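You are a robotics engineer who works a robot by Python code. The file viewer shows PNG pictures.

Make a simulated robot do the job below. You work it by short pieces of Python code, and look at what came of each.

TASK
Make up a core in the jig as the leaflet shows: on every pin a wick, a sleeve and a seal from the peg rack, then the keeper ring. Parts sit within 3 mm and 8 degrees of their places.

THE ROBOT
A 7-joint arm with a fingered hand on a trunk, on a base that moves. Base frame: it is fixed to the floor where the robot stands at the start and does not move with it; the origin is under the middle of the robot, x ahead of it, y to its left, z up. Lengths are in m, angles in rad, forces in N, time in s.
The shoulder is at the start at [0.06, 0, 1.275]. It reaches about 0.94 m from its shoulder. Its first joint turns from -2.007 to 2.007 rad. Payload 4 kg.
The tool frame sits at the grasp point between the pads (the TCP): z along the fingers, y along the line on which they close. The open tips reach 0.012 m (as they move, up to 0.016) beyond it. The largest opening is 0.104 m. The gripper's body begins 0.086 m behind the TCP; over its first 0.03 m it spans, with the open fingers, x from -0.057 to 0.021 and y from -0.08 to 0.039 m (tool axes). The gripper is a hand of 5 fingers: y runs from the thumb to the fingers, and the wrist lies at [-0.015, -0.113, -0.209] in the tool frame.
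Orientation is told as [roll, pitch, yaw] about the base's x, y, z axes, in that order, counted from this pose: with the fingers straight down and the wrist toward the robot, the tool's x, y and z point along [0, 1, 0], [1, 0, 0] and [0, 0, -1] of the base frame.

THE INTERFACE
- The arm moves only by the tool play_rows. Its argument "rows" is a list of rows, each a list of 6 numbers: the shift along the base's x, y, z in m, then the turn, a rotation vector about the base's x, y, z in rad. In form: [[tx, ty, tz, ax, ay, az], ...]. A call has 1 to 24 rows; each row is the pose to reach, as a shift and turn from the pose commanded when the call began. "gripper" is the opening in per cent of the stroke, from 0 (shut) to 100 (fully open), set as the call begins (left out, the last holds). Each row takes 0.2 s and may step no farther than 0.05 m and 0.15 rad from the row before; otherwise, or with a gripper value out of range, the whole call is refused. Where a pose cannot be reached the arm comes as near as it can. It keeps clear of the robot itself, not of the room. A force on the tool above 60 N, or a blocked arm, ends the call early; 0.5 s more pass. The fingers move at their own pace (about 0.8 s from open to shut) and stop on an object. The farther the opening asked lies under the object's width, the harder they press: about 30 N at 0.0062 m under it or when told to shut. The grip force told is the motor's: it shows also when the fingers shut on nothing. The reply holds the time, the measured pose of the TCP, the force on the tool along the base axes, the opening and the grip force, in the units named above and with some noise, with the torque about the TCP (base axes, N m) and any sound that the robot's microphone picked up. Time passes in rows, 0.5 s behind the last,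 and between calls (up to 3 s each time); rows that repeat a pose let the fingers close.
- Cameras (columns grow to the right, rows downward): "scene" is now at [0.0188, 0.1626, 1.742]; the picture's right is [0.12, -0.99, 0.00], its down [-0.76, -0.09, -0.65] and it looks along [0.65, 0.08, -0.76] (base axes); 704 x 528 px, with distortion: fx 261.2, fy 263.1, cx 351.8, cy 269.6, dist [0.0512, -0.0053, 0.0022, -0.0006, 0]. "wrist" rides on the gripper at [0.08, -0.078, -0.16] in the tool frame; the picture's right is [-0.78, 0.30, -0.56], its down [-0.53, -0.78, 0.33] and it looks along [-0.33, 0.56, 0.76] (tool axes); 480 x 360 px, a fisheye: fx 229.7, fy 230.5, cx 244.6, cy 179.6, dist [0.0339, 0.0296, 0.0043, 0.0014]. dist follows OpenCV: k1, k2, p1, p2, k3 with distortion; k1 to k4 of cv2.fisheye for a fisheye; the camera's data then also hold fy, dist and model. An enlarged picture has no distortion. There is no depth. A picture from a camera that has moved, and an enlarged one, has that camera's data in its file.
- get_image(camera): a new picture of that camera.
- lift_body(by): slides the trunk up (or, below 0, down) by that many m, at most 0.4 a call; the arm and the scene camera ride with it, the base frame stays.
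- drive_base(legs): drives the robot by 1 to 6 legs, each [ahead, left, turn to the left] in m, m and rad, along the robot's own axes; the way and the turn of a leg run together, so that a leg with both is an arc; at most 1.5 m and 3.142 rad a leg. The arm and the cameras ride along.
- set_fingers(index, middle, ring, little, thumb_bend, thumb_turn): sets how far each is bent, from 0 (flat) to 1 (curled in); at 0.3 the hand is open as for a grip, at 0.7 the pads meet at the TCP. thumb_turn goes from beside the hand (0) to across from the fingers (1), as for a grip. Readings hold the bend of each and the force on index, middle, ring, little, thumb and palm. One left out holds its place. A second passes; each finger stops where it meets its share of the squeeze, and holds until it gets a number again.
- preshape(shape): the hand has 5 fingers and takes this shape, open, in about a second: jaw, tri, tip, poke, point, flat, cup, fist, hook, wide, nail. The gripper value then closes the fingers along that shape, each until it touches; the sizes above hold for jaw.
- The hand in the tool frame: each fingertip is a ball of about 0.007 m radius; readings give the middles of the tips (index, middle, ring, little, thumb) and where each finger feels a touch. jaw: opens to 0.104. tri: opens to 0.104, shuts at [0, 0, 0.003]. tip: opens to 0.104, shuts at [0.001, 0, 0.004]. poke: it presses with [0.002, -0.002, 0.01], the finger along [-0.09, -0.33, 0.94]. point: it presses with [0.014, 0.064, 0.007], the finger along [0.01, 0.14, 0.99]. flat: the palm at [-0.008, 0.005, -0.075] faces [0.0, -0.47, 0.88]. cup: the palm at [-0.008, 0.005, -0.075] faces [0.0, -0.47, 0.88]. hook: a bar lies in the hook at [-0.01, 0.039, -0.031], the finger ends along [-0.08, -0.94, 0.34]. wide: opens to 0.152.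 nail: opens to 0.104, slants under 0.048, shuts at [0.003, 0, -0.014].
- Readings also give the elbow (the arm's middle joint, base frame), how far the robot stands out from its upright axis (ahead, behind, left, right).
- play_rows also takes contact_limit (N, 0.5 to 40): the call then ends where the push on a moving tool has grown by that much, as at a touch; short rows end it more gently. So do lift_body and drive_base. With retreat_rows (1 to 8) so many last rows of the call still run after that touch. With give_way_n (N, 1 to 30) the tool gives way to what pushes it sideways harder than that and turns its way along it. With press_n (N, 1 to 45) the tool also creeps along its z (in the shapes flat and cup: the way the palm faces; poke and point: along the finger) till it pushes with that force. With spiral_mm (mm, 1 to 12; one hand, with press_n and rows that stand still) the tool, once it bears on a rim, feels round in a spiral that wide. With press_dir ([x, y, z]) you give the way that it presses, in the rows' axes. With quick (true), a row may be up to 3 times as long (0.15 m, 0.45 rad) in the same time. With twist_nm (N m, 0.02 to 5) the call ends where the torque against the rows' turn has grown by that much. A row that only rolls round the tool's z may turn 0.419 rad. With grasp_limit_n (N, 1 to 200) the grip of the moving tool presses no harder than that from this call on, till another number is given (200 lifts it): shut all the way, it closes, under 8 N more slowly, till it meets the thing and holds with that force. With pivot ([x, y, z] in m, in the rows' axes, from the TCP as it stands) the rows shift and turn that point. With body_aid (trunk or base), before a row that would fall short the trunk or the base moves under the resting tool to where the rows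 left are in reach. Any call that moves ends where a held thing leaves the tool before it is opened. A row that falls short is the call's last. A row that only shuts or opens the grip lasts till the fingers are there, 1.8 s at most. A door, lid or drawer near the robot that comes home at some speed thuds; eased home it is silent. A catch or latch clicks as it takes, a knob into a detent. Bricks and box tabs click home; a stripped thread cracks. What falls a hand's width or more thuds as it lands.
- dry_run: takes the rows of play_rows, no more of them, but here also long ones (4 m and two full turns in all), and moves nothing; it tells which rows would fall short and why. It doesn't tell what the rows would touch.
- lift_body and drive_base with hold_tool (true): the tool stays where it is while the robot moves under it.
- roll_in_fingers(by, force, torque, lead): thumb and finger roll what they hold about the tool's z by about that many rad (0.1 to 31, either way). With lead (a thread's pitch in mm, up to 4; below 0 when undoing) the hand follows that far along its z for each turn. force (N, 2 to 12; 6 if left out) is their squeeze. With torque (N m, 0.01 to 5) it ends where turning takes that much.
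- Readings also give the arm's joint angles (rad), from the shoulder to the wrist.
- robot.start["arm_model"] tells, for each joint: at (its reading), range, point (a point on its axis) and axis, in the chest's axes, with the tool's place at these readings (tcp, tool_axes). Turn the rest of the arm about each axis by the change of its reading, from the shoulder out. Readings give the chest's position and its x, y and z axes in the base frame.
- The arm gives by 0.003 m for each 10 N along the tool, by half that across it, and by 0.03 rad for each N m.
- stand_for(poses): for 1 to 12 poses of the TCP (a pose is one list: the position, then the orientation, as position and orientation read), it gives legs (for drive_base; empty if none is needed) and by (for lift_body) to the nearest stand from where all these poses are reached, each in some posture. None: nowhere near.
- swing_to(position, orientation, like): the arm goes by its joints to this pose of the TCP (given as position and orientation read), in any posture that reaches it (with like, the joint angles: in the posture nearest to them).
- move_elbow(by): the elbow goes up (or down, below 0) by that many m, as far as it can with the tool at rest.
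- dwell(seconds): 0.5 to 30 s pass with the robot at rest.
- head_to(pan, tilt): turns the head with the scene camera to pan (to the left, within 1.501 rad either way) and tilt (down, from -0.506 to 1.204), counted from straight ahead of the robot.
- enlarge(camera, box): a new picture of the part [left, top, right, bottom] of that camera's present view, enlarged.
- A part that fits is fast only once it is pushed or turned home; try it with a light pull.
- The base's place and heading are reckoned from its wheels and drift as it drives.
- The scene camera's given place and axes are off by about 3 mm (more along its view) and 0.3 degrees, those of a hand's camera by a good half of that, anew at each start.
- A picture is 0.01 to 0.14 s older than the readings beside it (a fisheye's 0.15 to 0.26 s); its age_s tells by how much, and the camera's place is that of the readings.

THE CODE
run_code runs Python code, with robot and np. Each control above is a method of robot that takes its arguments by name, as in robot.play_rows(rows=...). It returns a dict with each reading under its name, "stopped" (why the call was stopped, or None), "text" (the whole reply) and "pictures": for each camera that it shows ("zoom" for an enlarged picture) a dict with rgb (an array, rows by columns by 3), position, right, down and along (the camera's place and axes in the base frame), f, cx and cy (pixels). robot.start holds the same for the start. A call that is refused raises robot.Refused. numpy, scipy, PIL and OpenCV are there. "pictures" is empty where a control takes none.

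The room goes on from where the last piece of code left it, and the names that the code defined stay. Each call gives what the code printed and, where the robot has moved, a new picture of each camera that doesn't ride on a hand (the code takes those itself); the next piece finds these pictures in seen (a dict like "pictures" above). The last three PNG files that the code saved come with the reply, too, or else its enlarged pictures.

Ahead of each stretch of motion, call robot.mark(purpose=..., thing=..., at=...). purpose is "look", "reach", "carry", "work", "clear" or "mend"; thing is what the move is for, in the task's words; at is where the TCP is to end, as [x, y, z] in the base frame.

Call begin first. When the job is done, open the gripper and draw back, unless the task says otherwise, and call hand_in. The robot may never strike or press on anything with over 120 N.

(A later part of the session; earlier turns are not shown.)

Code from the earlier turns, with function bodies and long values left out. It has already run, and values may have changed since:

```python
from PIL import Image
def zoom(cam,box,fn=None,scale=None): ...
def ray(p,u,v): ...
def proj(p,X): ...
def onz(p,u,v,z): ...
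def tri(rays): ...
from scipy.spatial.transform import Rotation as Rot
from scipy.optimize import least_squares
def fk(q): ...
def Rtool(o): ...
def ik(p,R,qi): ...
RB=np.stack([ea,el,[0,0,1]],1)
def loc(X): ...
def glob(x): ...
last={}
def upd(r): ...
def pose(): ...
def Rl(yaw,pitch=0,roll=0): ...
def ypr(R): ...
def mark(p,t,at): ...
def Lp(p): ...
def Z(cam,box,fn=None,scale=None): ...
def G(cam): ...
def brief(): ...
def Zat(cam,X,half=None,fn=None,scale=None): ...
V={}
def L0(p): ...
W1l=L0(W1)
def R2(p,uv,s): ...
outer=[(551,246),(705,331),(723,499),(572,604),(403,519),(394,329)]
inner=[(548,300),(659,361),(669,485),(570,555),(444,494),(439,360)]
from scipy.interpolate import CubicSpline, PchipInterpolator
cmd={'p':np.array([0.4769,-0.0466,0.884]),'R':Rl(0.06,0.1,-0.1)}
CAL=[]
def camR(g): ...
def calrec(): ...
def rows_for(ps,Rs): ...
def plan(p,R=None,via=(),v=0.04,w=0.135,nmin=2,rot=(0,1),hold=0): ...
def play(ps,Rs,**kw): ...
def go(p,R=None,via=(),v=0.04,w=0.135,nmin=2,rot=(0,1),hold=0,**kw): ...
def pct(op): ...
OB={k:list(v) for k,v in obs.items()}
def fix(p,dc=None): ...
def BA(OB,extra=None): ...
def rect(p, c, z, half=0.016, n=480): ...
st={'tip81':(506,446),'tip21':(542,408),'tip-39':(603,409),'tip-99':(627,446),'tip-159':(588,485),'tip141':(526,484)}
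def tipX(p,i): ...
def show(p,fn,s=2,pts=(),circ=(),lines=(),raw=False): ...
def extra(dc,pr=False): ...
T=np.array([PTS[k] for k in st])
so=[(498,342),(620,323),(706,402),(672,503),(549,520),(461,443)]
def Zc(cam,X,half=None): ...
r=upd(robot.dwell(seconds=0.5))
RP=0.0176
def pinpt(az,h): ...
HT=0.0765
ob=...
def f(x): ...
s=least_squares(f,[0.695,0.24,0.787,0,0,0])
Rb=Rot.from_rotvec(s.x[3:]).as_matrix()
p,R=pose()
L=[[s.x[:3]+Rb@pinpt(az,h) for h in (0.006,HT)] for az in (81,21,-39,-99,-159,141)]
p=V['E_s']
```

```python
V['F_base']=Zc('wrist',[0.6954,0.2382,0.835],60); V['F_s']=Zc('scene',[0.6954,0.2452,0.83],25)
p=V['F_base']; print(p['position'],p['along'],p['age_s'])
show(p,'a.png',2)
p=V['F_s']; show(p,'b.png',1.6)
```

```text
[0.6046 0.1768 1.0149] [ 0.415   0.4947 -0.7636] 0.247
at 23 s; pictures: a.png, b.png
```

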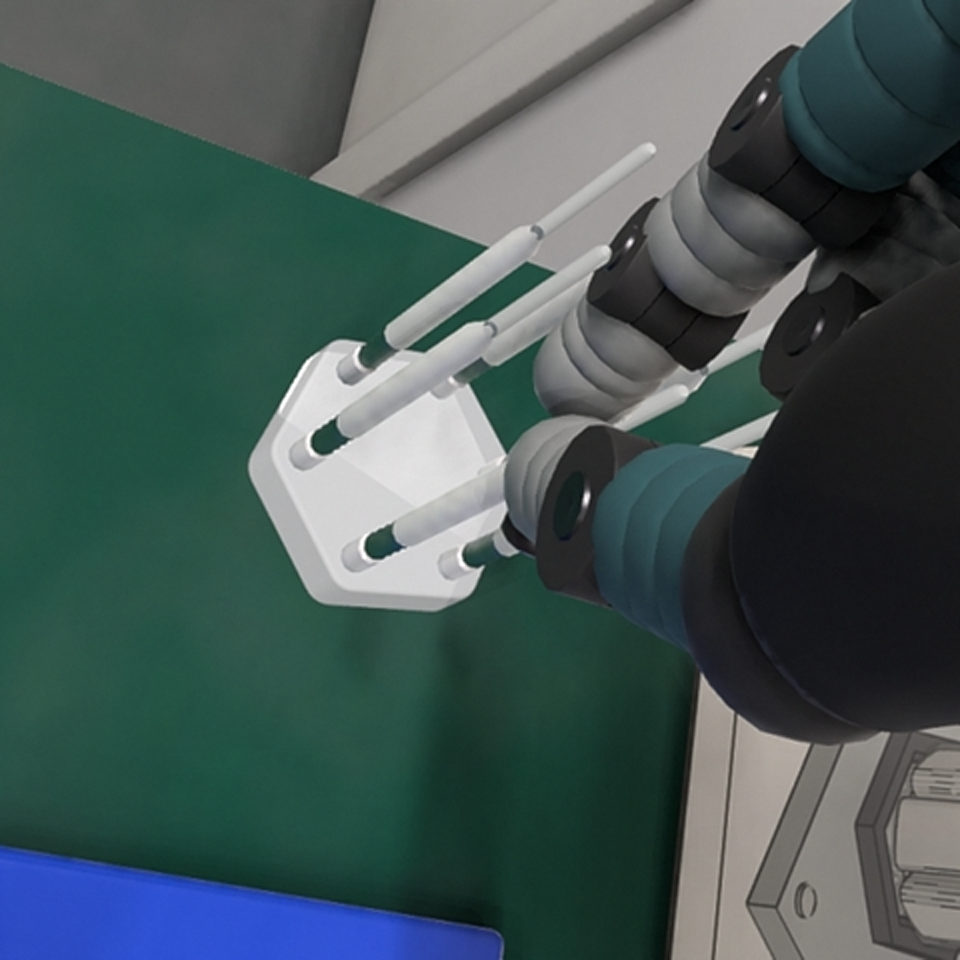

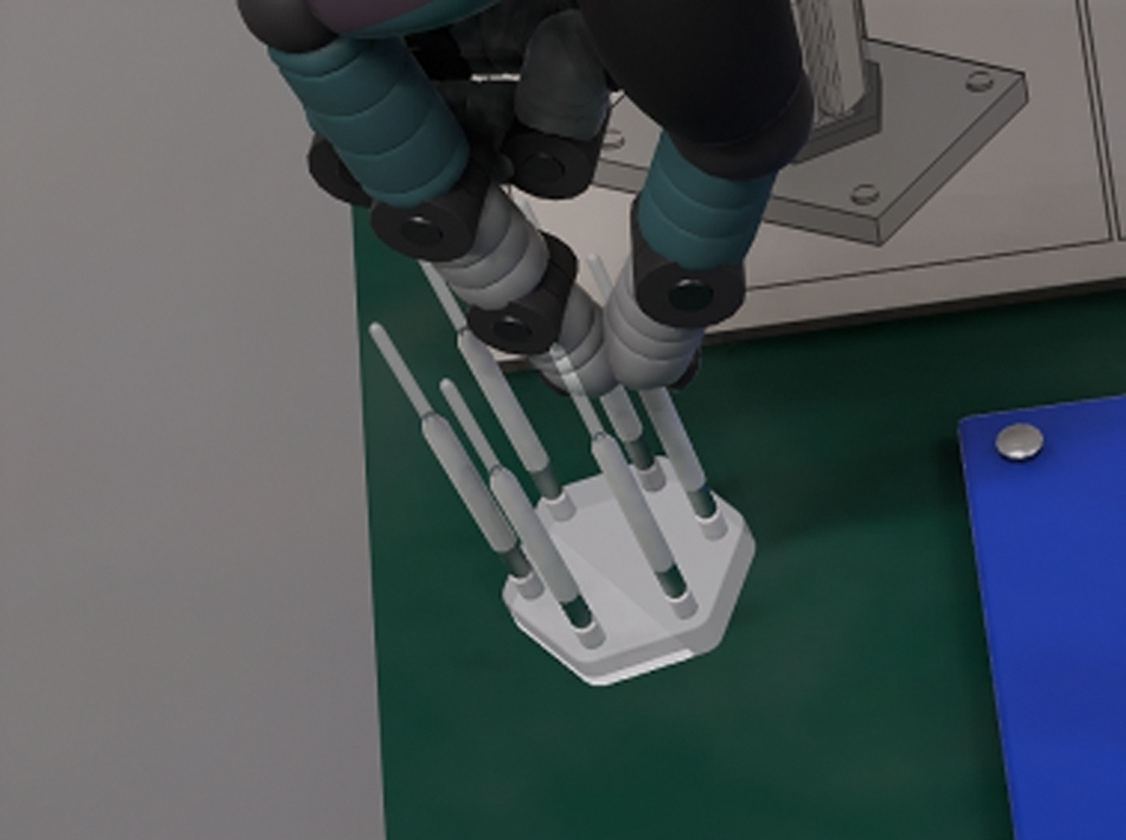

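```python
p_=V['F_s']
ob=[(p_,(376,329),1.6,141,HT),(p_,(447,385),1.6,-159,HT),(p_,(558,352),1.6,-99,HT),(p_,(595,261),1.6,-39,HT),
    (p_,(531,589),1.6,141,0.006),(p_,(592,638),1.6,-159,0.006),(p_,(685,608),1.6,-99,0.006),(p_,(714,528),1.6,-39,0.006),(p_,(654,479),1.6,21,0.006),(p_,(563,511),1.6,81,0.006),
    (p_,(430,417),1.6,141,0.0535),(p_,(496,471),1.6,-159,0.0535),(p_,(599,438),1.6,-99,0.0535),(p_,(462,334),1.6,81,0.0535)]
def f2(x):
    R=Rot.from_rotvec(x[3:]).as_matrix()
    zmin=min((x[:3]+R@(pinpt(az,0)*0.0207/RP))[2] for az in (81,21,-39,-99,-159,141))
    return np.r_[f(x),(zmin-0.785)*3000]
for y0 in (-0.6,0.4):
    s=least_squares(f2,[0.695,0.24,0.787,-0.2,0,y0]); print(s.x[:3],np.degrees(s.x[3:]),np.round(s.fun,1))
Rb=Rot.from_rotvec(s.x[3:]).as_matrix(); p,R=pose()
for az in (81,21,-39,-99,-159,141): print(az,R.T@(s.x[:3]+Rb@pinpt(az,HT)-p),R.T@(s.x[:3]+Rb@pinpt(az,0.053)-p))
print('table left edge',onz(fix(V['F_s']),378/1.6,600/1.6,0.785))
```

```text
[0.7039 0.2432 0.7878] [ -6.2122  -8.0941 -42.9889] [ 0.   0.  -0.2 -0.3 -0.7 -1.8 -0.3 -1.3 -6.3  1.9 -2.2  5.2  4.3  3.   7.5 -1.4  2.5 -3.7 -4.2 -3.2 -2.9  1.  -0.6  1.6  2.4  0.5  0.7 -2.3 -1.4]
[0.7039 0.2432 0.7878] [ -6.2122  -8.0941 -42.9889] [ 0.   0.  -0.2 -0.3 -0.7 -1.8 -0.3 -1.3 -6.3  1.9 -2.2  5.2  4.3  3.   7.5 -1.4  2.5 -3.7 -4.2 -3.2 -2.9  1.  -0.6  1.6  2.4  0.5  0.7 -2.3 -1.4]
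81 [-0.0132  0.0286 -0.0085] [-0.0159  0.0256  0.0146]
21 [-0.0182  0.012  -0.0113] [-0.0209  0.0089  0.0119]
-39 [-0.0062 -0.0009 -0.0116] [-0.0089 -0.0039  0.0116]
-99 [ 0.0108  0.0029 -0.0091] [ 0.0081 -0.0001  0.014 ]
-159 [ 0.0158  0.0196 -0.0063] [0.0131 0.0165 0.0168]
141 [ 0.0038  0.0324 -0.006 ] [0.0011 0.0294 0.0171]
table left edge [0.7082 0.2856 0.785 ]
at 23 s; pictures: none, as the robot has not moved
```

```python
def ease(t): return 10*t**3-15*t**4+6*t**5
def plan(p,R=None,via=(),v=0.045,w=0.14,nmin=2,rot=(0,1),hold=0):
    R=cmd['R'] if R is None else R
    W=np.array([cmd['p']]+[np.array(x,float) for x in via]+[np.array(p,float)])
    d=np.r_[0,np.cumsum(np.linalg.norm(np.diff(W,axis=0),axis=1)**0.7+1e-6)]; d/=d[-1]
    sp=PchipInterpolator(d,W)
    rv=Rot.from_matrix(R@cmd['R'].T).as_rotvec()
    for n in range(nmin,80):
        t=(np.arange(1,n+1)-0.5)/n
        vel=np.minimum(1,np.minimum(0.3+t*n/2.0,((1-t)*n/2.5)**1.5)); s=np.cumsum(vel)/vel.sum()
        ps=sp(s); a=np.clip((s-rot[0])/(rot[1]-rot[0]),0,1)
        if np.max(np.linalg.norm(np.diff(np.vstack([cmd['p'],ps]),axis=0),axis=1))<=v and np.max(np.diff(np.r_[0,a]))*np.linalg.norm(rv)<=w: break
    Rs=[Rot.from_rotvec(rv*x).as_matrix()@cmd['R'] for x in a]
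    return list(ps)+[ps[-1]]*hold,Rs+[Rs[-1]]*hold
def go(p,R=None,via=(),v=0.045,w=0.14,nmin=2,rot=(0,1),hold=0,**kw):
    ps,Rs=plan(p,R,via,v,w,nmin,rot,hold); return play(ps,Rs,**kw)
tgt=cmd['p']+[0,0,0.036]
mark('mend','pin base',tgt)
r=go(tgt,v=0.004)
V['G_base']=Zc('wrist',[0.70,0.242,0.825],50); V['G_s']=Zc('scene',[0.70,0.2452,0.84],25)
show(V['G_base'],'a.png',2); show(V['G_s'],'b.png',1.6);
```

```text
t 26.1 pos [0.6948 0.2403 0.8882] ypr [80.9   0.17  0.17] F [ 0.6 -0.4  0.5] open 0.0 ff [0.0, 0.1, 0.1, 0.0, 0.0, 0.0] stop None
at 26 s; pictures: scene, a.png, b.png
```

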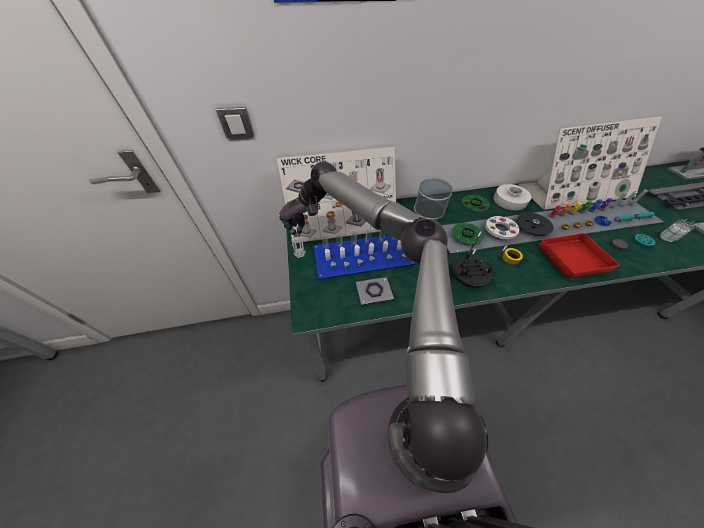

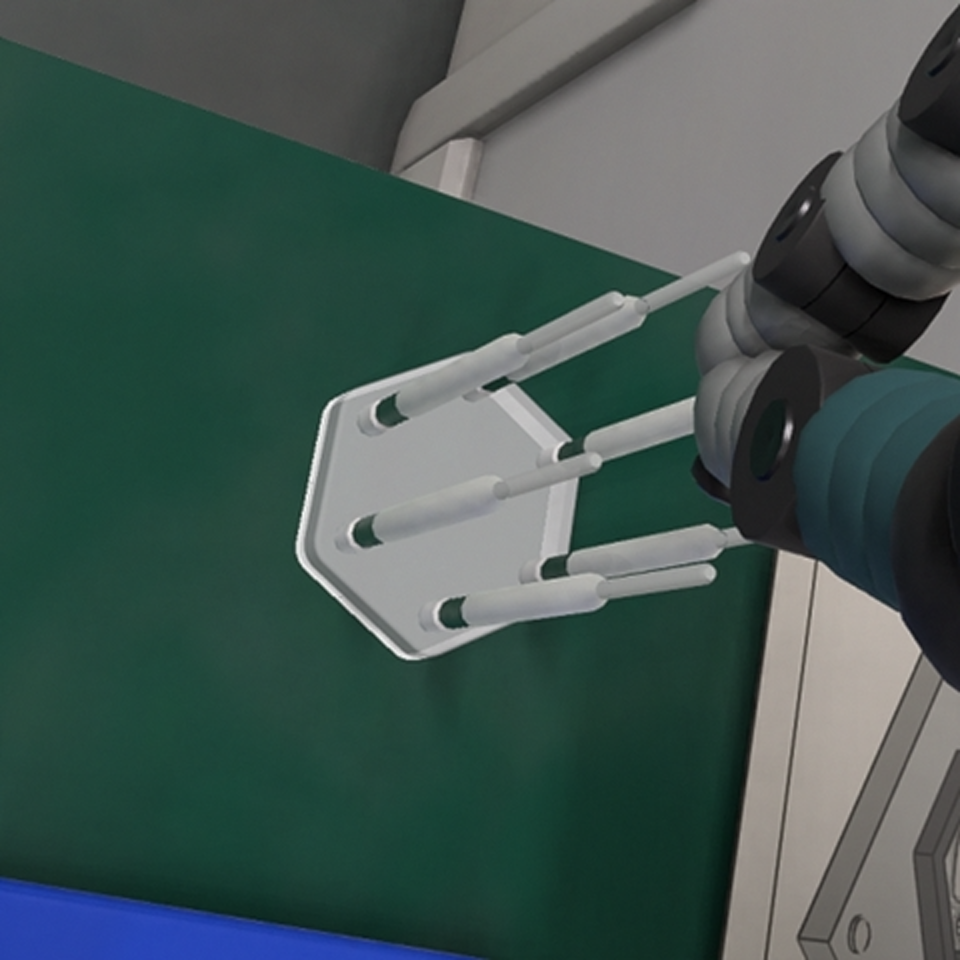

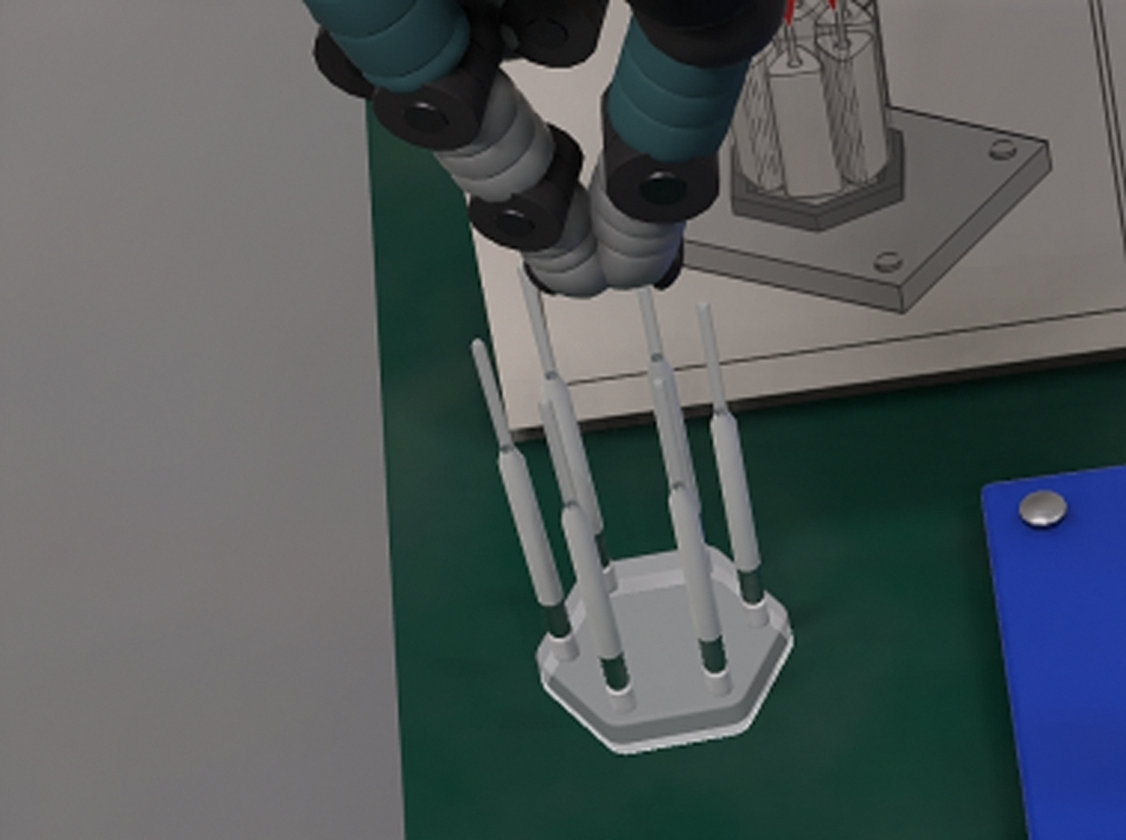

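```python
mark('mend','pin base',cmd['p'])
r=upd(robot.preshape(shape='tri')); print(r['text']); calrec()
V['H_base']=Zc('wrist',[0.70,0.242,0.825],45); V['H_s']=Zc('scene',[0.70,0.2452,0.86],35)
V['H_w1']=Zc('wrist',[0.648,0.136,0.825],25)
V['H_se1']=Zc('wrist',[0.618,0.124,0.805],25)
V['H_sl1']=Zc('wrist',[0.706,0.142,0.825],30)
V['H_rack']=Z('wrist',[60,225,235,360]); V['H_rack']['cam']='wrist'
p=V['H_base']
V['H_i']=Zc('wrist',tipX(p,0),20); V['H_t']=Zc('wrist',tipX(p,4),20)
show(V['H_base'],'a.png',2); p=V['H_s'];show(p,'b.png',1.6,circ=[(tipX(p,i),0.007) for i in range(5)]); show(V['H_rack'],'c.png',2)
print(np.array([c[0] for c in CAL])); print([np.round(Rot.from_matrix(c[1]@CAL[0][1].T).as_rotvec(),4) for c in CAL])
```

```text
time_s: 27.1
position: [0.6926, 0.0885, 0.8881]
orientation: [0.003, 0.003, 2.0]
ft_force: [0.4, -0.5, 0.1]
torque: [0.0, 0.0, 0.01]
opening: 0.0946
finger_force: 0.1
shape: tri
bend: [0.33, 0.33, 0.95, 0.96, 0.34, 0.98]
finger forces: [0.0, 0.0, 0.0, 0.0, 0.1, 0.0]
fingertips: [[0.0079, 0.056, 0.0047], [-0.0083, 0.0552, 0.0042], [-0.0249, -0.0074, -0.0552], [-0.0371, -0.0079, -0.0624], [0.0002, -0.0563, 0.0032]]
joint angles: [0.211, 1.433, 1.435, 0.819, -0.878, 1.141, -0.925]
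elbow: [0.6228, -0.3368, 1.1017]
trunk travel left (down, up): [-0.635, 0.355]
robot x, y, heading: [0.2479, -0.4969, 0.588]
stands out: [0.759, 0.276, 0.313, 0.276]
chest position: [0.252, -0.4942, 1.0559]
chest axes: [[0.8311, 0.5561, -0.0024], [-0.5561, 0.8311, -0.0008], [0.0015, 0.002, 1.0]]
head pan, tilt: [-0.15, 0.901]
[[ 0.0796 -0.0765 -0.1602]
 [ 0.0796 -0.0758 -0.1592]
 [ 0.0785 -0.076  -0.16  ]
 [ 0.0783 -0.0761 -0.16  ]
 [ 0.0783 -0.0761 -0.16  ]
 [ 0.079  -0.0776 -0.1613]
 [ 0.079  -0.0777 -0.1613]]
[array([-0., -0.,  0.]), array([ 0.0021, -0.0001,  0.002 ]), array([ 0.0013, -0.0019, -0.0001]), array([ 0.0011, -0.0017, -0.    ]), array([ 0.0012, -0.0017, -0.    ]), array([ 0.0022, -0.0017,  0.0004]), array([ 0.0022, -0.0015,  0.0004])]
at 27 s; pictures: scene, a.png, b.png, c.png
```

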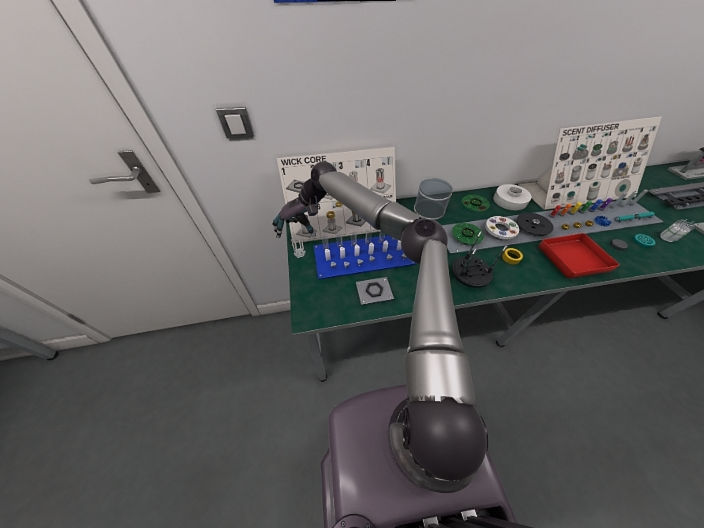

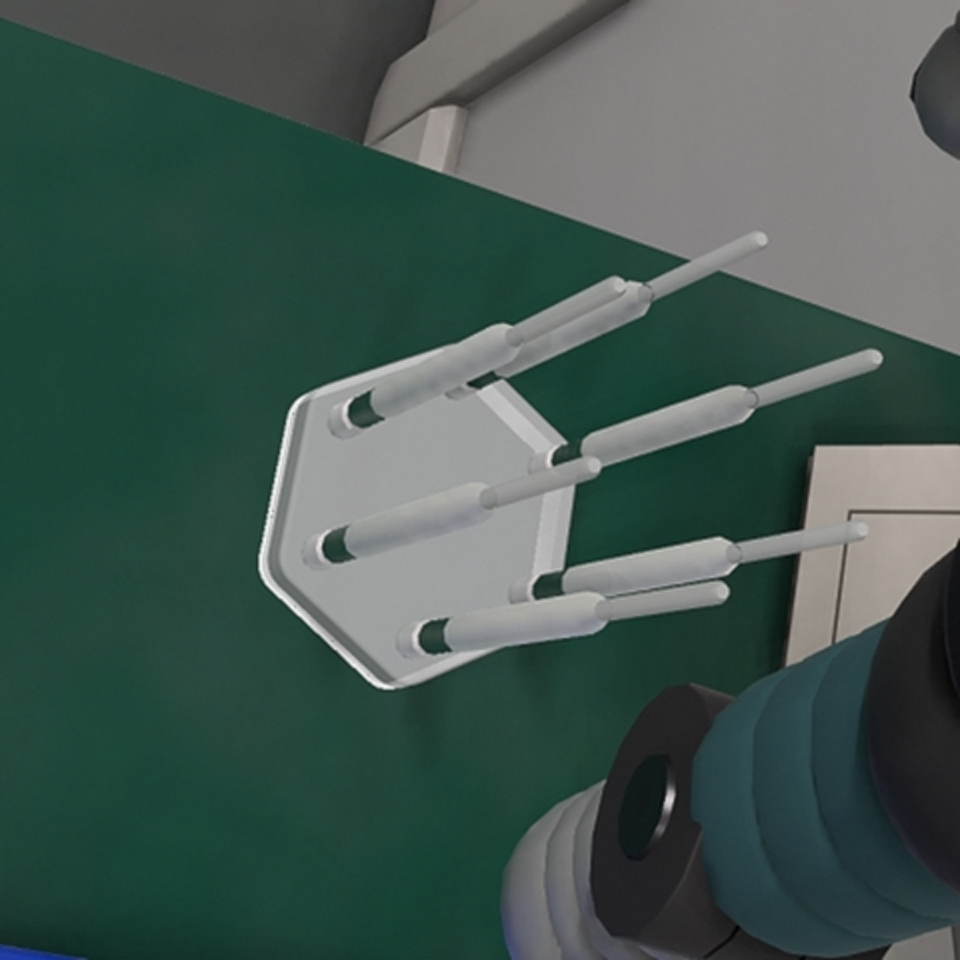

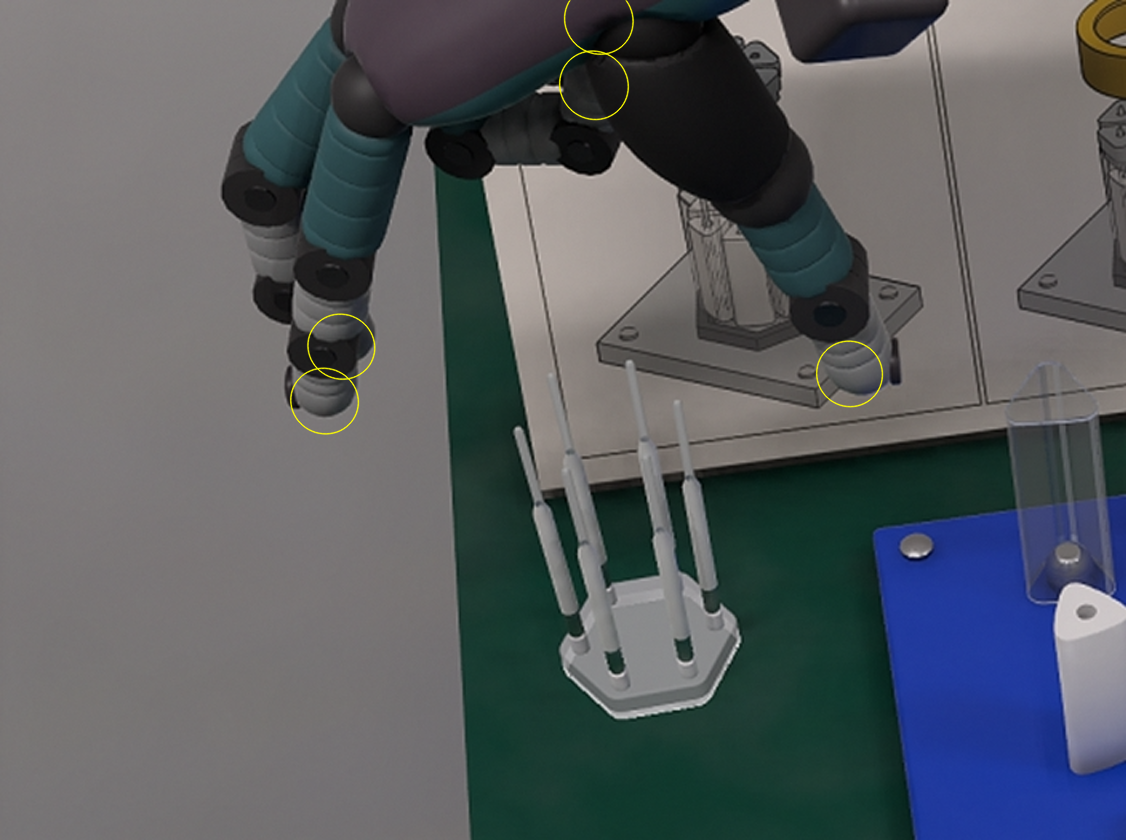

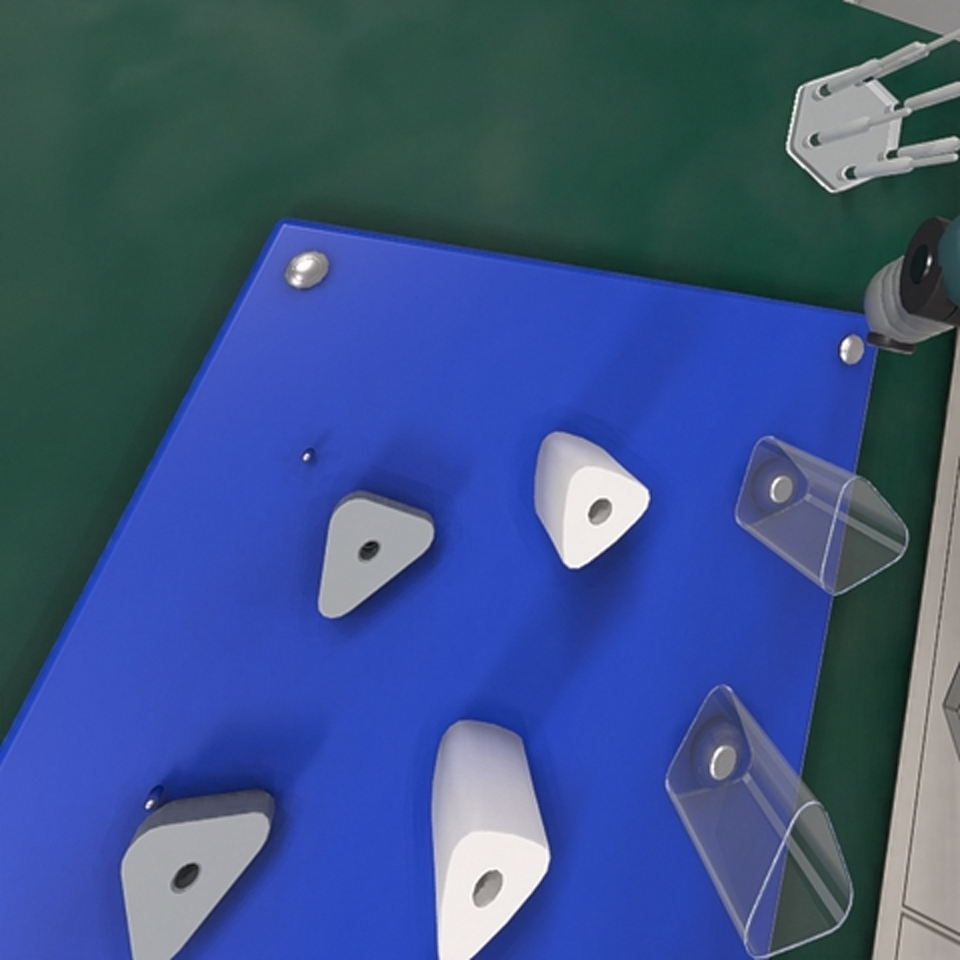

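```python
MOFF=np.array([0.0798,-0.0774,-0.1602])
g0=robot.start
MR=Rot.from_matrix([c[1] for c in (CAL[0],CAL[1],CAL[2],CAL[5])]).mean().as_matrix()
print(MR.T)
def toolfrom(g):
    R=Rot.from_matrix(camR(g)@MR.T).as_matrix(); return g['position']-R@MOFF,R
cur={}
def calrec():
    g=G('wrist'); p,R=pose(); CAL.append((R.T@(g['position']-p),R.T@camR(g))); cur['p'],cur['R']=toolfrom(g); return g
def Zc(cam,X,half=None):
    p=Zat(cam,X,half); p['cam']=cam
    p['tcp'],p['R']=toolfrom(p) if cam=='wrist' else (cur['p'],cur['R'])
    return p
def brief():
    p,R=pose(); print('t',last['time_s'],'tcp',cur['p'],np.round(ypr(cur['R']),2),'err(mm)',np.round((cur['p']-cmd['p'])*1000,1),'read-cam',np.round((p-cur['p'])*1000,1),'F',np.round(np.array(last['ft_force'])@RB,1),'open',last['opening'],'ff',last['finger forces'],'stop',last['stopped'])
calrec(); brief()
for k in V:
    if V[k].get('cam')=='wrist': V[k]['tcp'],V[k]['R']=toolfrom(V[k])
V['H_s']['tcp'],V['H_s']['R']=cur['p'],cur['R']
V['B_st']['tcp'],V['B_st']['R']=V['B_tip']['tcp'],V['B_tip']['R']
V['H_st']=Zc('scene',cur['p'],26)
def blob(p,uv,s,rad,mode='dark'):
    # centre of a dark hole near uv (given in a picture scaled by s)
    g=p['rgb'].astype(float).mean(2); u,v=(np.array(uv)+.5)/s-.5
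    yy,xx=np.mgrid[:g.shape[0],:g.shape[1]]; d=np.hypot(xx-u,yy-v)
    return None
a=show(V['H_w1'],None,1.5);b=show(V['H_se1'],None,1.5);Image.fromarray(np.hstack([a,b])).save('a.png')
a=show(V['H_i'],None,1.5,circ=[(tipX(V['H_i'],0),0.007),(tipX(V['H_i'],1),0.007)]);b=show(V['H_t'],None,1.5,circ=[(tipX(V['H_t'],4),0.007)]);Image.fromarray(np.hstack([a,b])).save('b.png')
p=V['H_st'];show(p,'c.png',1.6,circ=[(tipX(p,i),0.007) for i in (0,1,4)]);
```

```text
[[-0.7763  0.2962 -0.5564]
 [-0.5348 -0.7767  0.3328]
 [-0.3336  0.5559  0.7614]]
t 27.1 tcp [0.6956 0.2397 0.8892] [80.91  0.21  0.14] err(mm) [ 2.2  0.6 -1.2] read-cam [-0.9  0.6 -1.1] F [ 0.1 -0.6  0.1] open 0.0946 ff [0.0, 0.0, 0.0, 0.0, 0.1, 0.0] stop None
at 27 s; pictures: a.png, b.png, c.png
```

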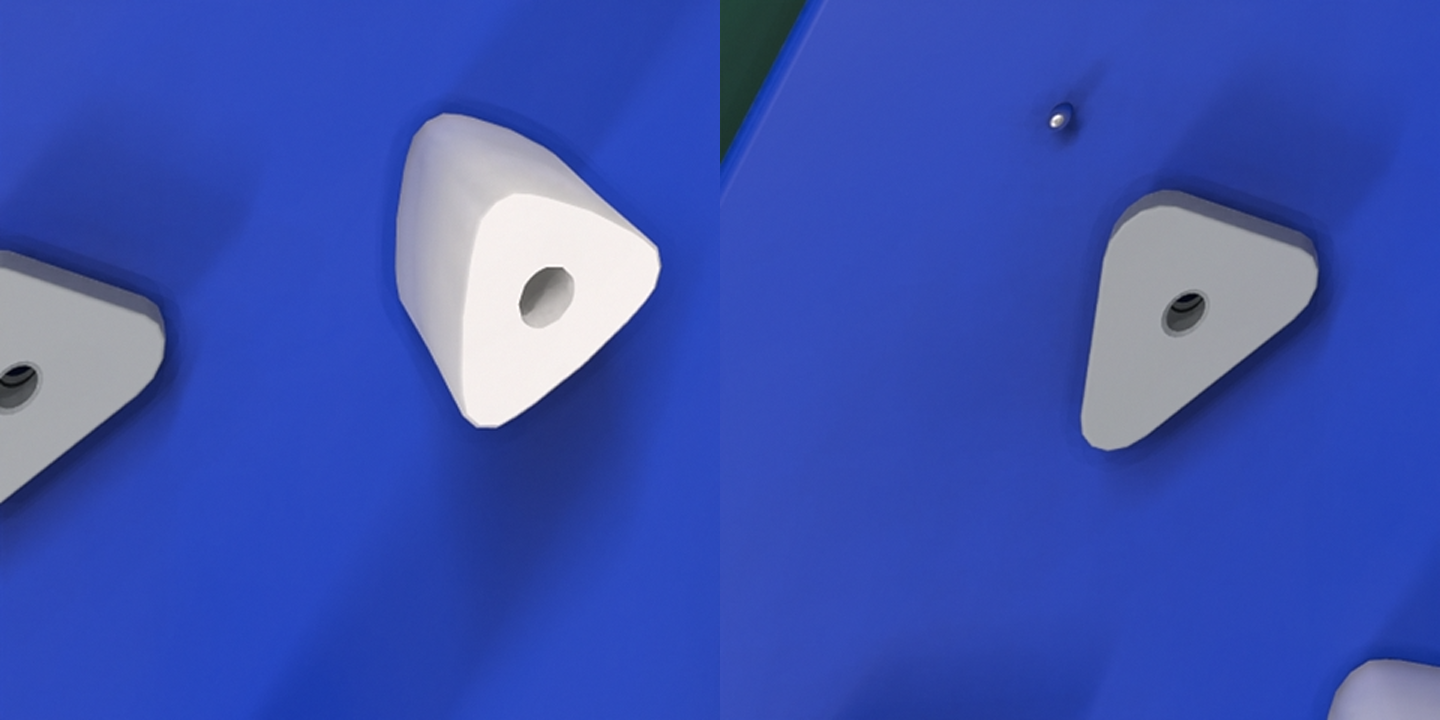

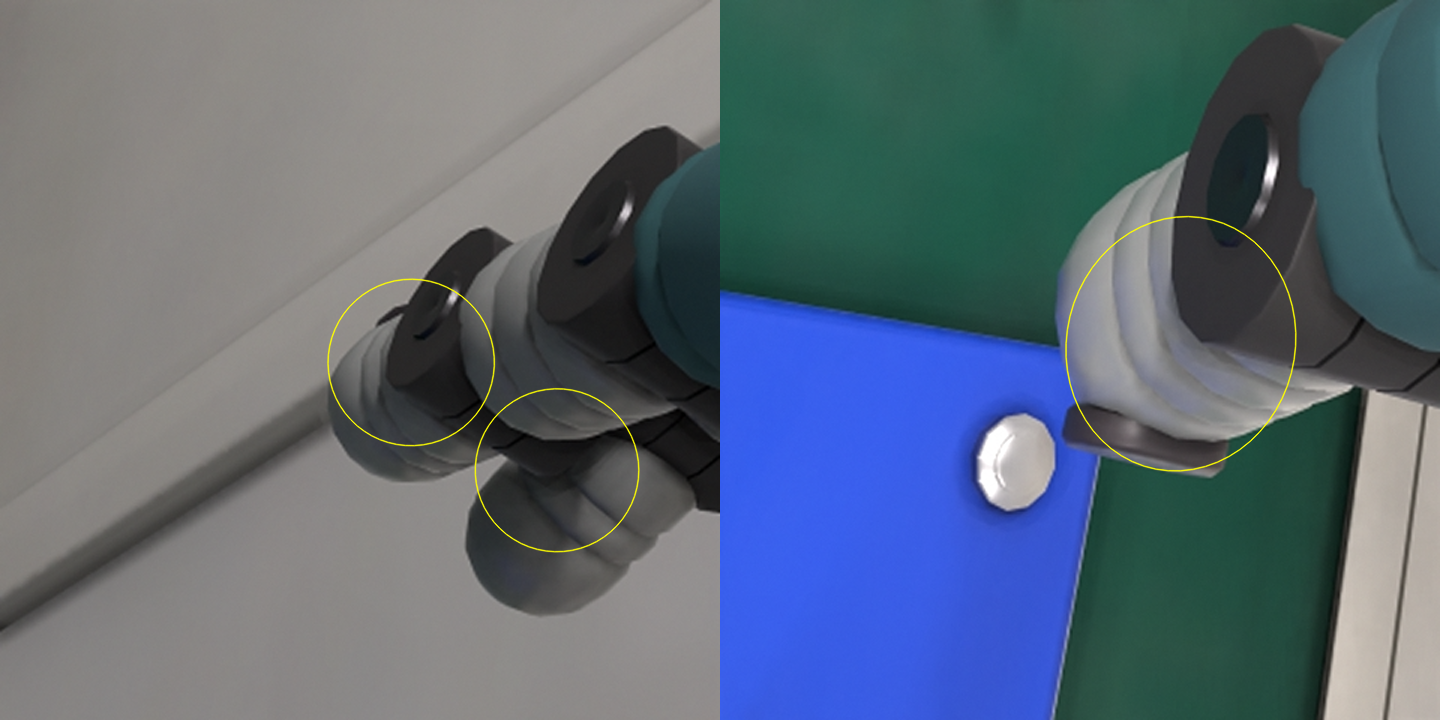

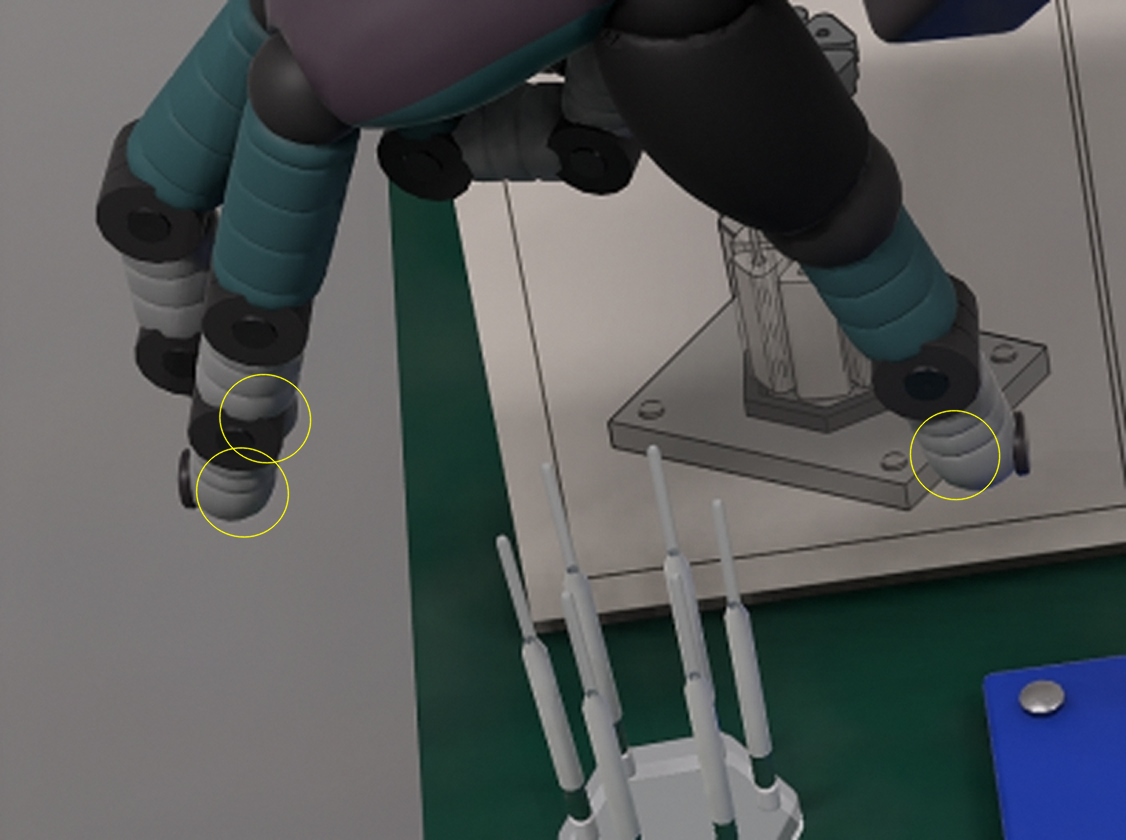

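```python
bad=[id(V[k]) for k in ('B_base','B_w1','B_se1','B_sl1')]
for k in OB: OB[k]=[o for o in OB[k] if id(o[0]) not in bad]
OB['wick1']+=[(V['H_w1'],(547,297),1.5)]
OB['seal1']+=[(V['H_se1'],(1185.5-720,313),1.5)]
OB['peg1']+=[(V['H_rack'],(780,488),2)]
OB['wick2']+=[(V['H_rack'],(487,887),2)]
OB['seal2']+=[(V['H_rack'],(185,876),2)]
OB['blueFL']=[(V['H_rack'],(307,269),2),(V['B_sr1'],(274,732),1.6),(W1l,(182,409),2),(V['A_s'],(352,453),1.6)]
OB['blueBL']=[(V['H_rack'],(852,349),2),(V['B_sr1'],(215,328),1.6),(W1l,(350,228),2),(V['A_s'],(317,208),1.6)]
nt={'n100':((617,286),(503,542)),'n40':((758,240),(547,468)),'n-20':((873,358),(654,452)),'n-80':((859,530),(717,505))}
for k,(a,b) in nt.items(): OB[k]=[(V['H_base'],a,2),(V['H_st'],b,1.6)]
DC,PTS=BA(OB,extra); extra(DC,True)
```

```text
jig FL [0.4588 0.0427 0.7945] [0.09 0.13 0.51 0.03 0.16]
jig FR [ 0.463  -0.0465  0.7942] [0.28 0.27 0.1  0.14 0.32]
jig BR [ 0.5323 -0.0433  0.794 ] [0.19 0.56 0.24 0.16 0.09]
jig BL [0.528  0.0459 0.7944] [0.1  0.53 1.03 0.31 0.08]
wick2 [0.6564 0.0877 0.8364] [0.2  0.76 0.14 0.36 0.08 0.68]
wick3 [0.6596 0.0338 0.8358] [0.09 0.8  0.07 0.32 0.25]
seal1 [0.6192 0.1254 0.8029] [0.22 0.82 0.13 0.17 0.09 0.14 0.22]
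seal2 [0.6134 0.0785 0.8027] [0.25 0.43 0.19 0.27 0.22 0.64]
seal3 [0.6173 0.0294 0.8029] [0.25 0.58 0.23 0.6  0.09]
wick1 [0.6537 0.1411 0.837 ] [0.73 0.39 0.38 0.17 0.17 0.14 0.18]
peg1 [0.7068 0.1434 0.8002] [0.35 0.48 0.42 0.24 0.85]
tip141 [0.6806 0.2502 0.862 ] [0.11 0.22]
tip81 [0.6958 0.2556 0.8634] [0.19 0.49]
tip21 [0.7107 0.2456 0.8618] [0.04 0.08]
tip-39 [0.7081 0.2284 0.8615] [0.01 0.02]
tip-99 [0.691  0.2218 0.8626] [0.07 0.13]
tip-159 [0.6783 0.2331 0.8616] [0.07 0.14]
blueFL [0.5833 0.1728 0.7914] [0.16 0.11 0.67 0.28]
blueBL [0.7217 0.1789 0.7921] [0.09 0.05 0.26 0.01]
n100 [0.6789 0.2416 0.8817] [ 0.26 15.83]
n40 [0.6867 0.2466 0.8909] [0.34 1.91]
n-20 [0.7116 0.248  0.8713] [ 0.45 14.2 ]
n-80 [0.7377 0.244  0.8328] [ 0.34 15.21]
[-0.0041  0.0006 -0.0009  0.0064  0.003   0.0041 -0.0035 -0.0037  0.0025  0.0004 -0.0026 -0.0031] 
 [0.0005 0.0006 0.0006 0.0015 0.0009 0.001  0.0013 0.0014 0.0011 0.0014 0.0014 0.0013] 247.95908969107938
[-0.0694  0.6452]
[0.169  0.1666]
[0.8014 0.6389]
[ 1.5583 -0.1313]
at 27 s; pictures: none, as the robot has not moved
```

```python
nt={'n100':((758,240),(503,542)),'n40':((873,358),(547,468)),'n-20':((859,530),(654,452)),'n-80':((720,592),(717,505)),'n160':((617,286),(568,596))}
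for k,(a,b) in nt.items(): OB[k]=[(V['H_base'],a,2),(V['H_st'],b,1.6)]
DC,PTS=BA(OB,extra); extra(DC,True)
def hexfit(P,az):
    def f(x): return np.concatenate([x[:2]+x[2]*np.array([np.cos(np.radians(a+x[3])),np.sin(np.radians(a+x[3]))])-p[:2] for p,a in zip(P,az)])*1000
    s=least_squares(f,[*np.mean(P,0)[:2],0.0176,0],x_scale=[.001,.001,.001,1]); return s.x,np.round(s.fun,2)
print(hexfit([PTS[k] for k in nt],[100,40,-20,-80,160]))
print(hexfit([PTS[k] for k in st],[81,21,-39,-99,-159,141]))
for nm,pts,z in (('outer',outer,0.7995),('inner',inner,0.793)):
    P=np.array([onz(fix(V['A_jig']),u/2-.25,v/2-.25,z) for u,v in pts]); print(nm,hexfit(P,[30,-30,-90,-150,150,90]))
print(np.array([tri([R2(fix(V['A_jig']),a,2),R2(fix(V['B_sj']),b,1.6)])[0] for a,b in zip(outer,so)]))
```

```text
jig FL [0.4588 0.0427 0.7954] [0.1  0.19 0.55 0.06 0.18]
jig FR [ 0.4629 -0.0464  0.7951] [0.29 0.51 0.12 0.21 0.28]
jig BR [ 0.5321 -0.0432  0.7948] [0.15 0.72 0.25 0.18 0.04]
jig BL [0.5279 0.0459 0.795 ] [0.1  0.63 1.02 0.29 0.08]
wick2 [0.6564 0.0877 0.8365] [0.22 0.95 0.1  0.35 0.1  0.54]
wick3 [0.6594 0.0338 0.8361] [0.11 0.99 0.02 0.28 0.28]
seal1 [0.6193 0.1254 0.803 ] [0.29 0.95 0.13 0.2  0.04 0.17 0.18]
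seal2 [0.6134 0.0785 0.8029] [0.24 0.59 0.19 0.2  0.21 0.58]
seal3 [0.6172 0.0295 0.8033] [0.28 0.63 0.26 0.54 0.08]
wick1 [0.6538 0.1411 0.837 ] [0.85 0.48 0.3  0.19 0.28 0.2  0.17]
peg1 [0.7069 0.1434 0.8002] [0.55 0.43 0.49 0.22 0.84]
tip141 [0.6803 0.2499 0.8623] [0.1  0.21]
tip81 [0.6955 0.2554 0.8637] [0.19 0.52]
tip21 [0.7104 0.2454 0.862 ] [0.06 0.11]
tip-39 [0.7079 0.2282 0.8616] [0.02 0.04]
tip-99 [0.6908 0.2217 0.8628] [0.06 0.11]
tip-159 [0.678  0.2329 0.8618] [0.07 0.13]
blueFL [0.5833 0.1728 0.7915] [0.08 0.19 0.9  0.18]
blueBL [0.7222 0.1789 0.7915] [0.23 0.12 0.47 0.08]
n100 [0.7029 0.2604 0.8605] [0.01 0.01]
n40 [0.7188 0.2531 0.8608] [0.07 0.09]
n-20 [0.7209 0.2358 0.86  ] [0.02 0.03]
n-80 [0.7064 0.2255 0.8606] [0.15 0.25]
n160 [0.6883 0.2499 0.8613] [0.04 0.05]
[-0.004   0.0002 -0.0011  0.0056  0.0031  0.0033 -0.0035 -0.0049  0.0036 -0.0007 -0.0026 -0.0037] 
 [0.0004 0.0005 0.0006 0.0015 0.0009 0.0009 0.0013 0.0013 0.001  0.0013 0.0014 0.0013] 34.08626439146225
[-0.2929  0.5973]
[0.0462 0.1617]
[0.6039 0.9151]
[1.3314 0.0916]
(array([ 0.7046,  0.2429,  0.0176, -3.9381]), array([-0.17, -0.02,  0.07,  0.13, -0.21, -0.06,  0.11, -0.17,  0.2 ,  0.12]))
(array([0.6938, 0.2389, 0.0173, 0.5976]), array([ 0.84,  0.64, -0.52, -0.06, -0.49, -0.06,  0.5 ,  0.13, -0.29, -0.4 , -0.04, -0.25]))
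outer (array([ 0.4955, -0.0001,  0.0295,  2.1634]), array([ 0.05, -0.07, -0.25, -0.04, -0.3 ,  0.1 ,  0.6 , -0.64, -0.05,  0.44, -0.05,  0.22]))
inner (array([ 0.4966, -0.0007,  0.0214,  2.1691]), array([-0.04, -0.2 , -0.03, -0.21,  0.49, -0.19, -0.06,  0.51,  0.02,  0.04, -0.38,  0.06]))
[[ 0.5195  0.0158  0.8013]
 [ 0.5212 -0.0139  0.8007]
 [ 0.4972 -0.03    0.7988]
 [ 0.4695 -0.0154  0.8007]
 [ 0.469   0.0133  0.8008]
 [ 0.4954  0.029   0.7968]]
at 27 s; pictures: none, as the robot has not moved
```

```python
p=V['H_st']; o,d=R2(fix(p),(590,160),1.6); o=p['R'].T@(o-p['tcp']); d=p['R'].T@d
for x in (-0.017,-0.025): print('ring DIP',o+d*(x-o[0])/d[0])
o,d=R2(fix(p),(420,160),1.6); o=p['R'].T@(o-p['tcp']); d=p['R'].T@d
print('ring PIP',o+d*(-0.017-o[0])/d[0])
for k,c in (('A_jig',[0.4769,-0.0466,0.884]),('B_tip',[0.6915,0.2338,0.895]),('D_base',[0.6952,0.2387,0.853])): print(k,(V[k]['tcp']-c)*1000,ypr(V[k]['R']))
C0=np.array([0.7046,0.2429,0.836]); yaw=96.0
tgt=C0-0.0025*Rl(yaw)[:,1]
ps,Rs=plan(tgt,Rl(yaw),via=[[tgt[0],tgt[1],0.872]],v=0.014,rot=(0,0.5))
print(len(ps),robot.dry_run(rows=rows_for(ps,Rs))['text'])
```

```text
ring DIP [-0.017  -0.0027 -0.0416]
ring DIP [-0.025  -0.0003 -0.0345]
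ring PIP [-0.017   0.0237 -0.0413]
A_jig [1.0082 0.0047 0.0654] [ 0.0911  0.0898 -0.0621]
B_tip [ 0.6582  0.4309 -0.8931] [80.8204  0.2129  0.221 ]
D_base [0.0043 1.6097 1.3201] [80.9369  0.1523  0.1257]
7 every row is in reach
fingertips at the last pose, as now bent (base frame): [[0.656, 0.135, 0.832], [0.67, 0.146, 0.831], [0.725, 0.105, 0.89], [0.734, 0.112, 0.897], [0.739, 0.05, 0.833]]
at 27 s; pictures: scene
```

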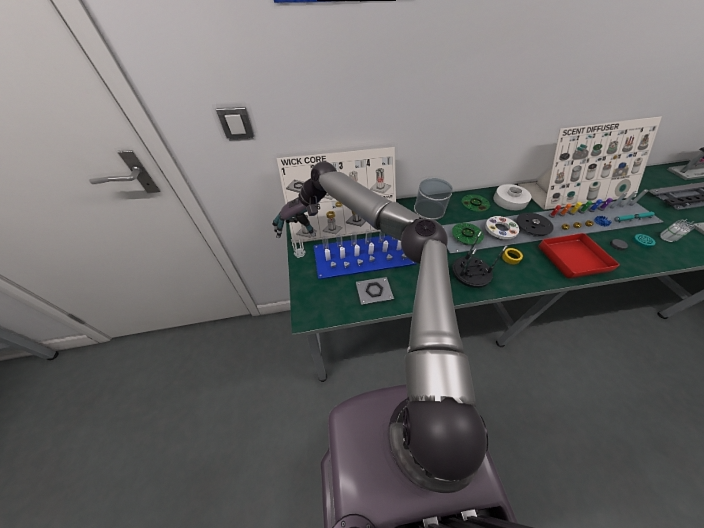

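```python
cmd['p']=np.array([0.6952,0.2403,0.8903]); cmd['R']=Rl(80.94,0.15,0.13)
def play(ps,Rs,**kw):
    r=upd(robot.play_rows(rows=rows_for(ps,Rs),**kw)); calrec()
    if r['stopped']: 
        cmd['p'],cmd['R']=cur['p'].copy(),cur['R'].copy(); print('STOPPED',r['stopped'])
    else: cmd['p'],cmd['R']=np.array(ps[-1]),Rs[-1]
    brief()
    for l in r['text'].split('\n'):
        if any(w in l for w in ('sound','heard','click','thud','short','sank','went','touch')): print('  >',l)
    return r
mark('mend','pin base',tgt)
r=go(tgt+[0,-0.0006,-0.001],Rl(yaw),via=[[tgt[0],tgt[1],0.872]],v=0.012,rot=(0,0.5),gripper=pct(0.050))
print(last['fingertips'])
V['I_base']=Zc('wrist',[0.7046,0.2429,0.83],55); V['I_s']=Zc('scene',[0.7046,0.2429,0.835],25)
def pins(c,az0,z0,z1): return [[[c[0]+RP*np.cos(np.radians(az0+60*k)),c[1]+RP*np.sin(np.radians(az0+60*k)),z] for z in (z0,z1)] for k in range(6)]
L=pins(C0,96.06,0.792,0.8606)
for k,fn,s in (('I_base','a.png',2),('I_s','b.png',1.6)):
    p=V[k]; show(p,fn,s,lines=L,circ=[(tipX(p,i),0.007) for i in (0,1,4)])
print(cur['R'].T@(C0-cur['p']))
```

```text
t 29.4 tcp [0.7046 0.2404 0.834 ] [95.77  0.14  0.26] err(mm) [-0.2  0.6 -1. ] read-cam [ 0.9  0.1 -0.6] F [-1.4  0.2  0.3] open 0.0498 ff [0.0, 0.1, 0.1, 0.0, 0.1, 0.1] stop None
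[[0.0078, 0.0318, 0.0039], [-0.0095, 0.0319, 0.0035], [-0.0249, -0.0074, -0.0552], [-0.0363, -0.0075, -0.0622], [0.0, -0.0337, 0.0027]]
[-0.0002  0.0024 -0.0021]
at 29 s; pictures: scene, a.png, b.png
```

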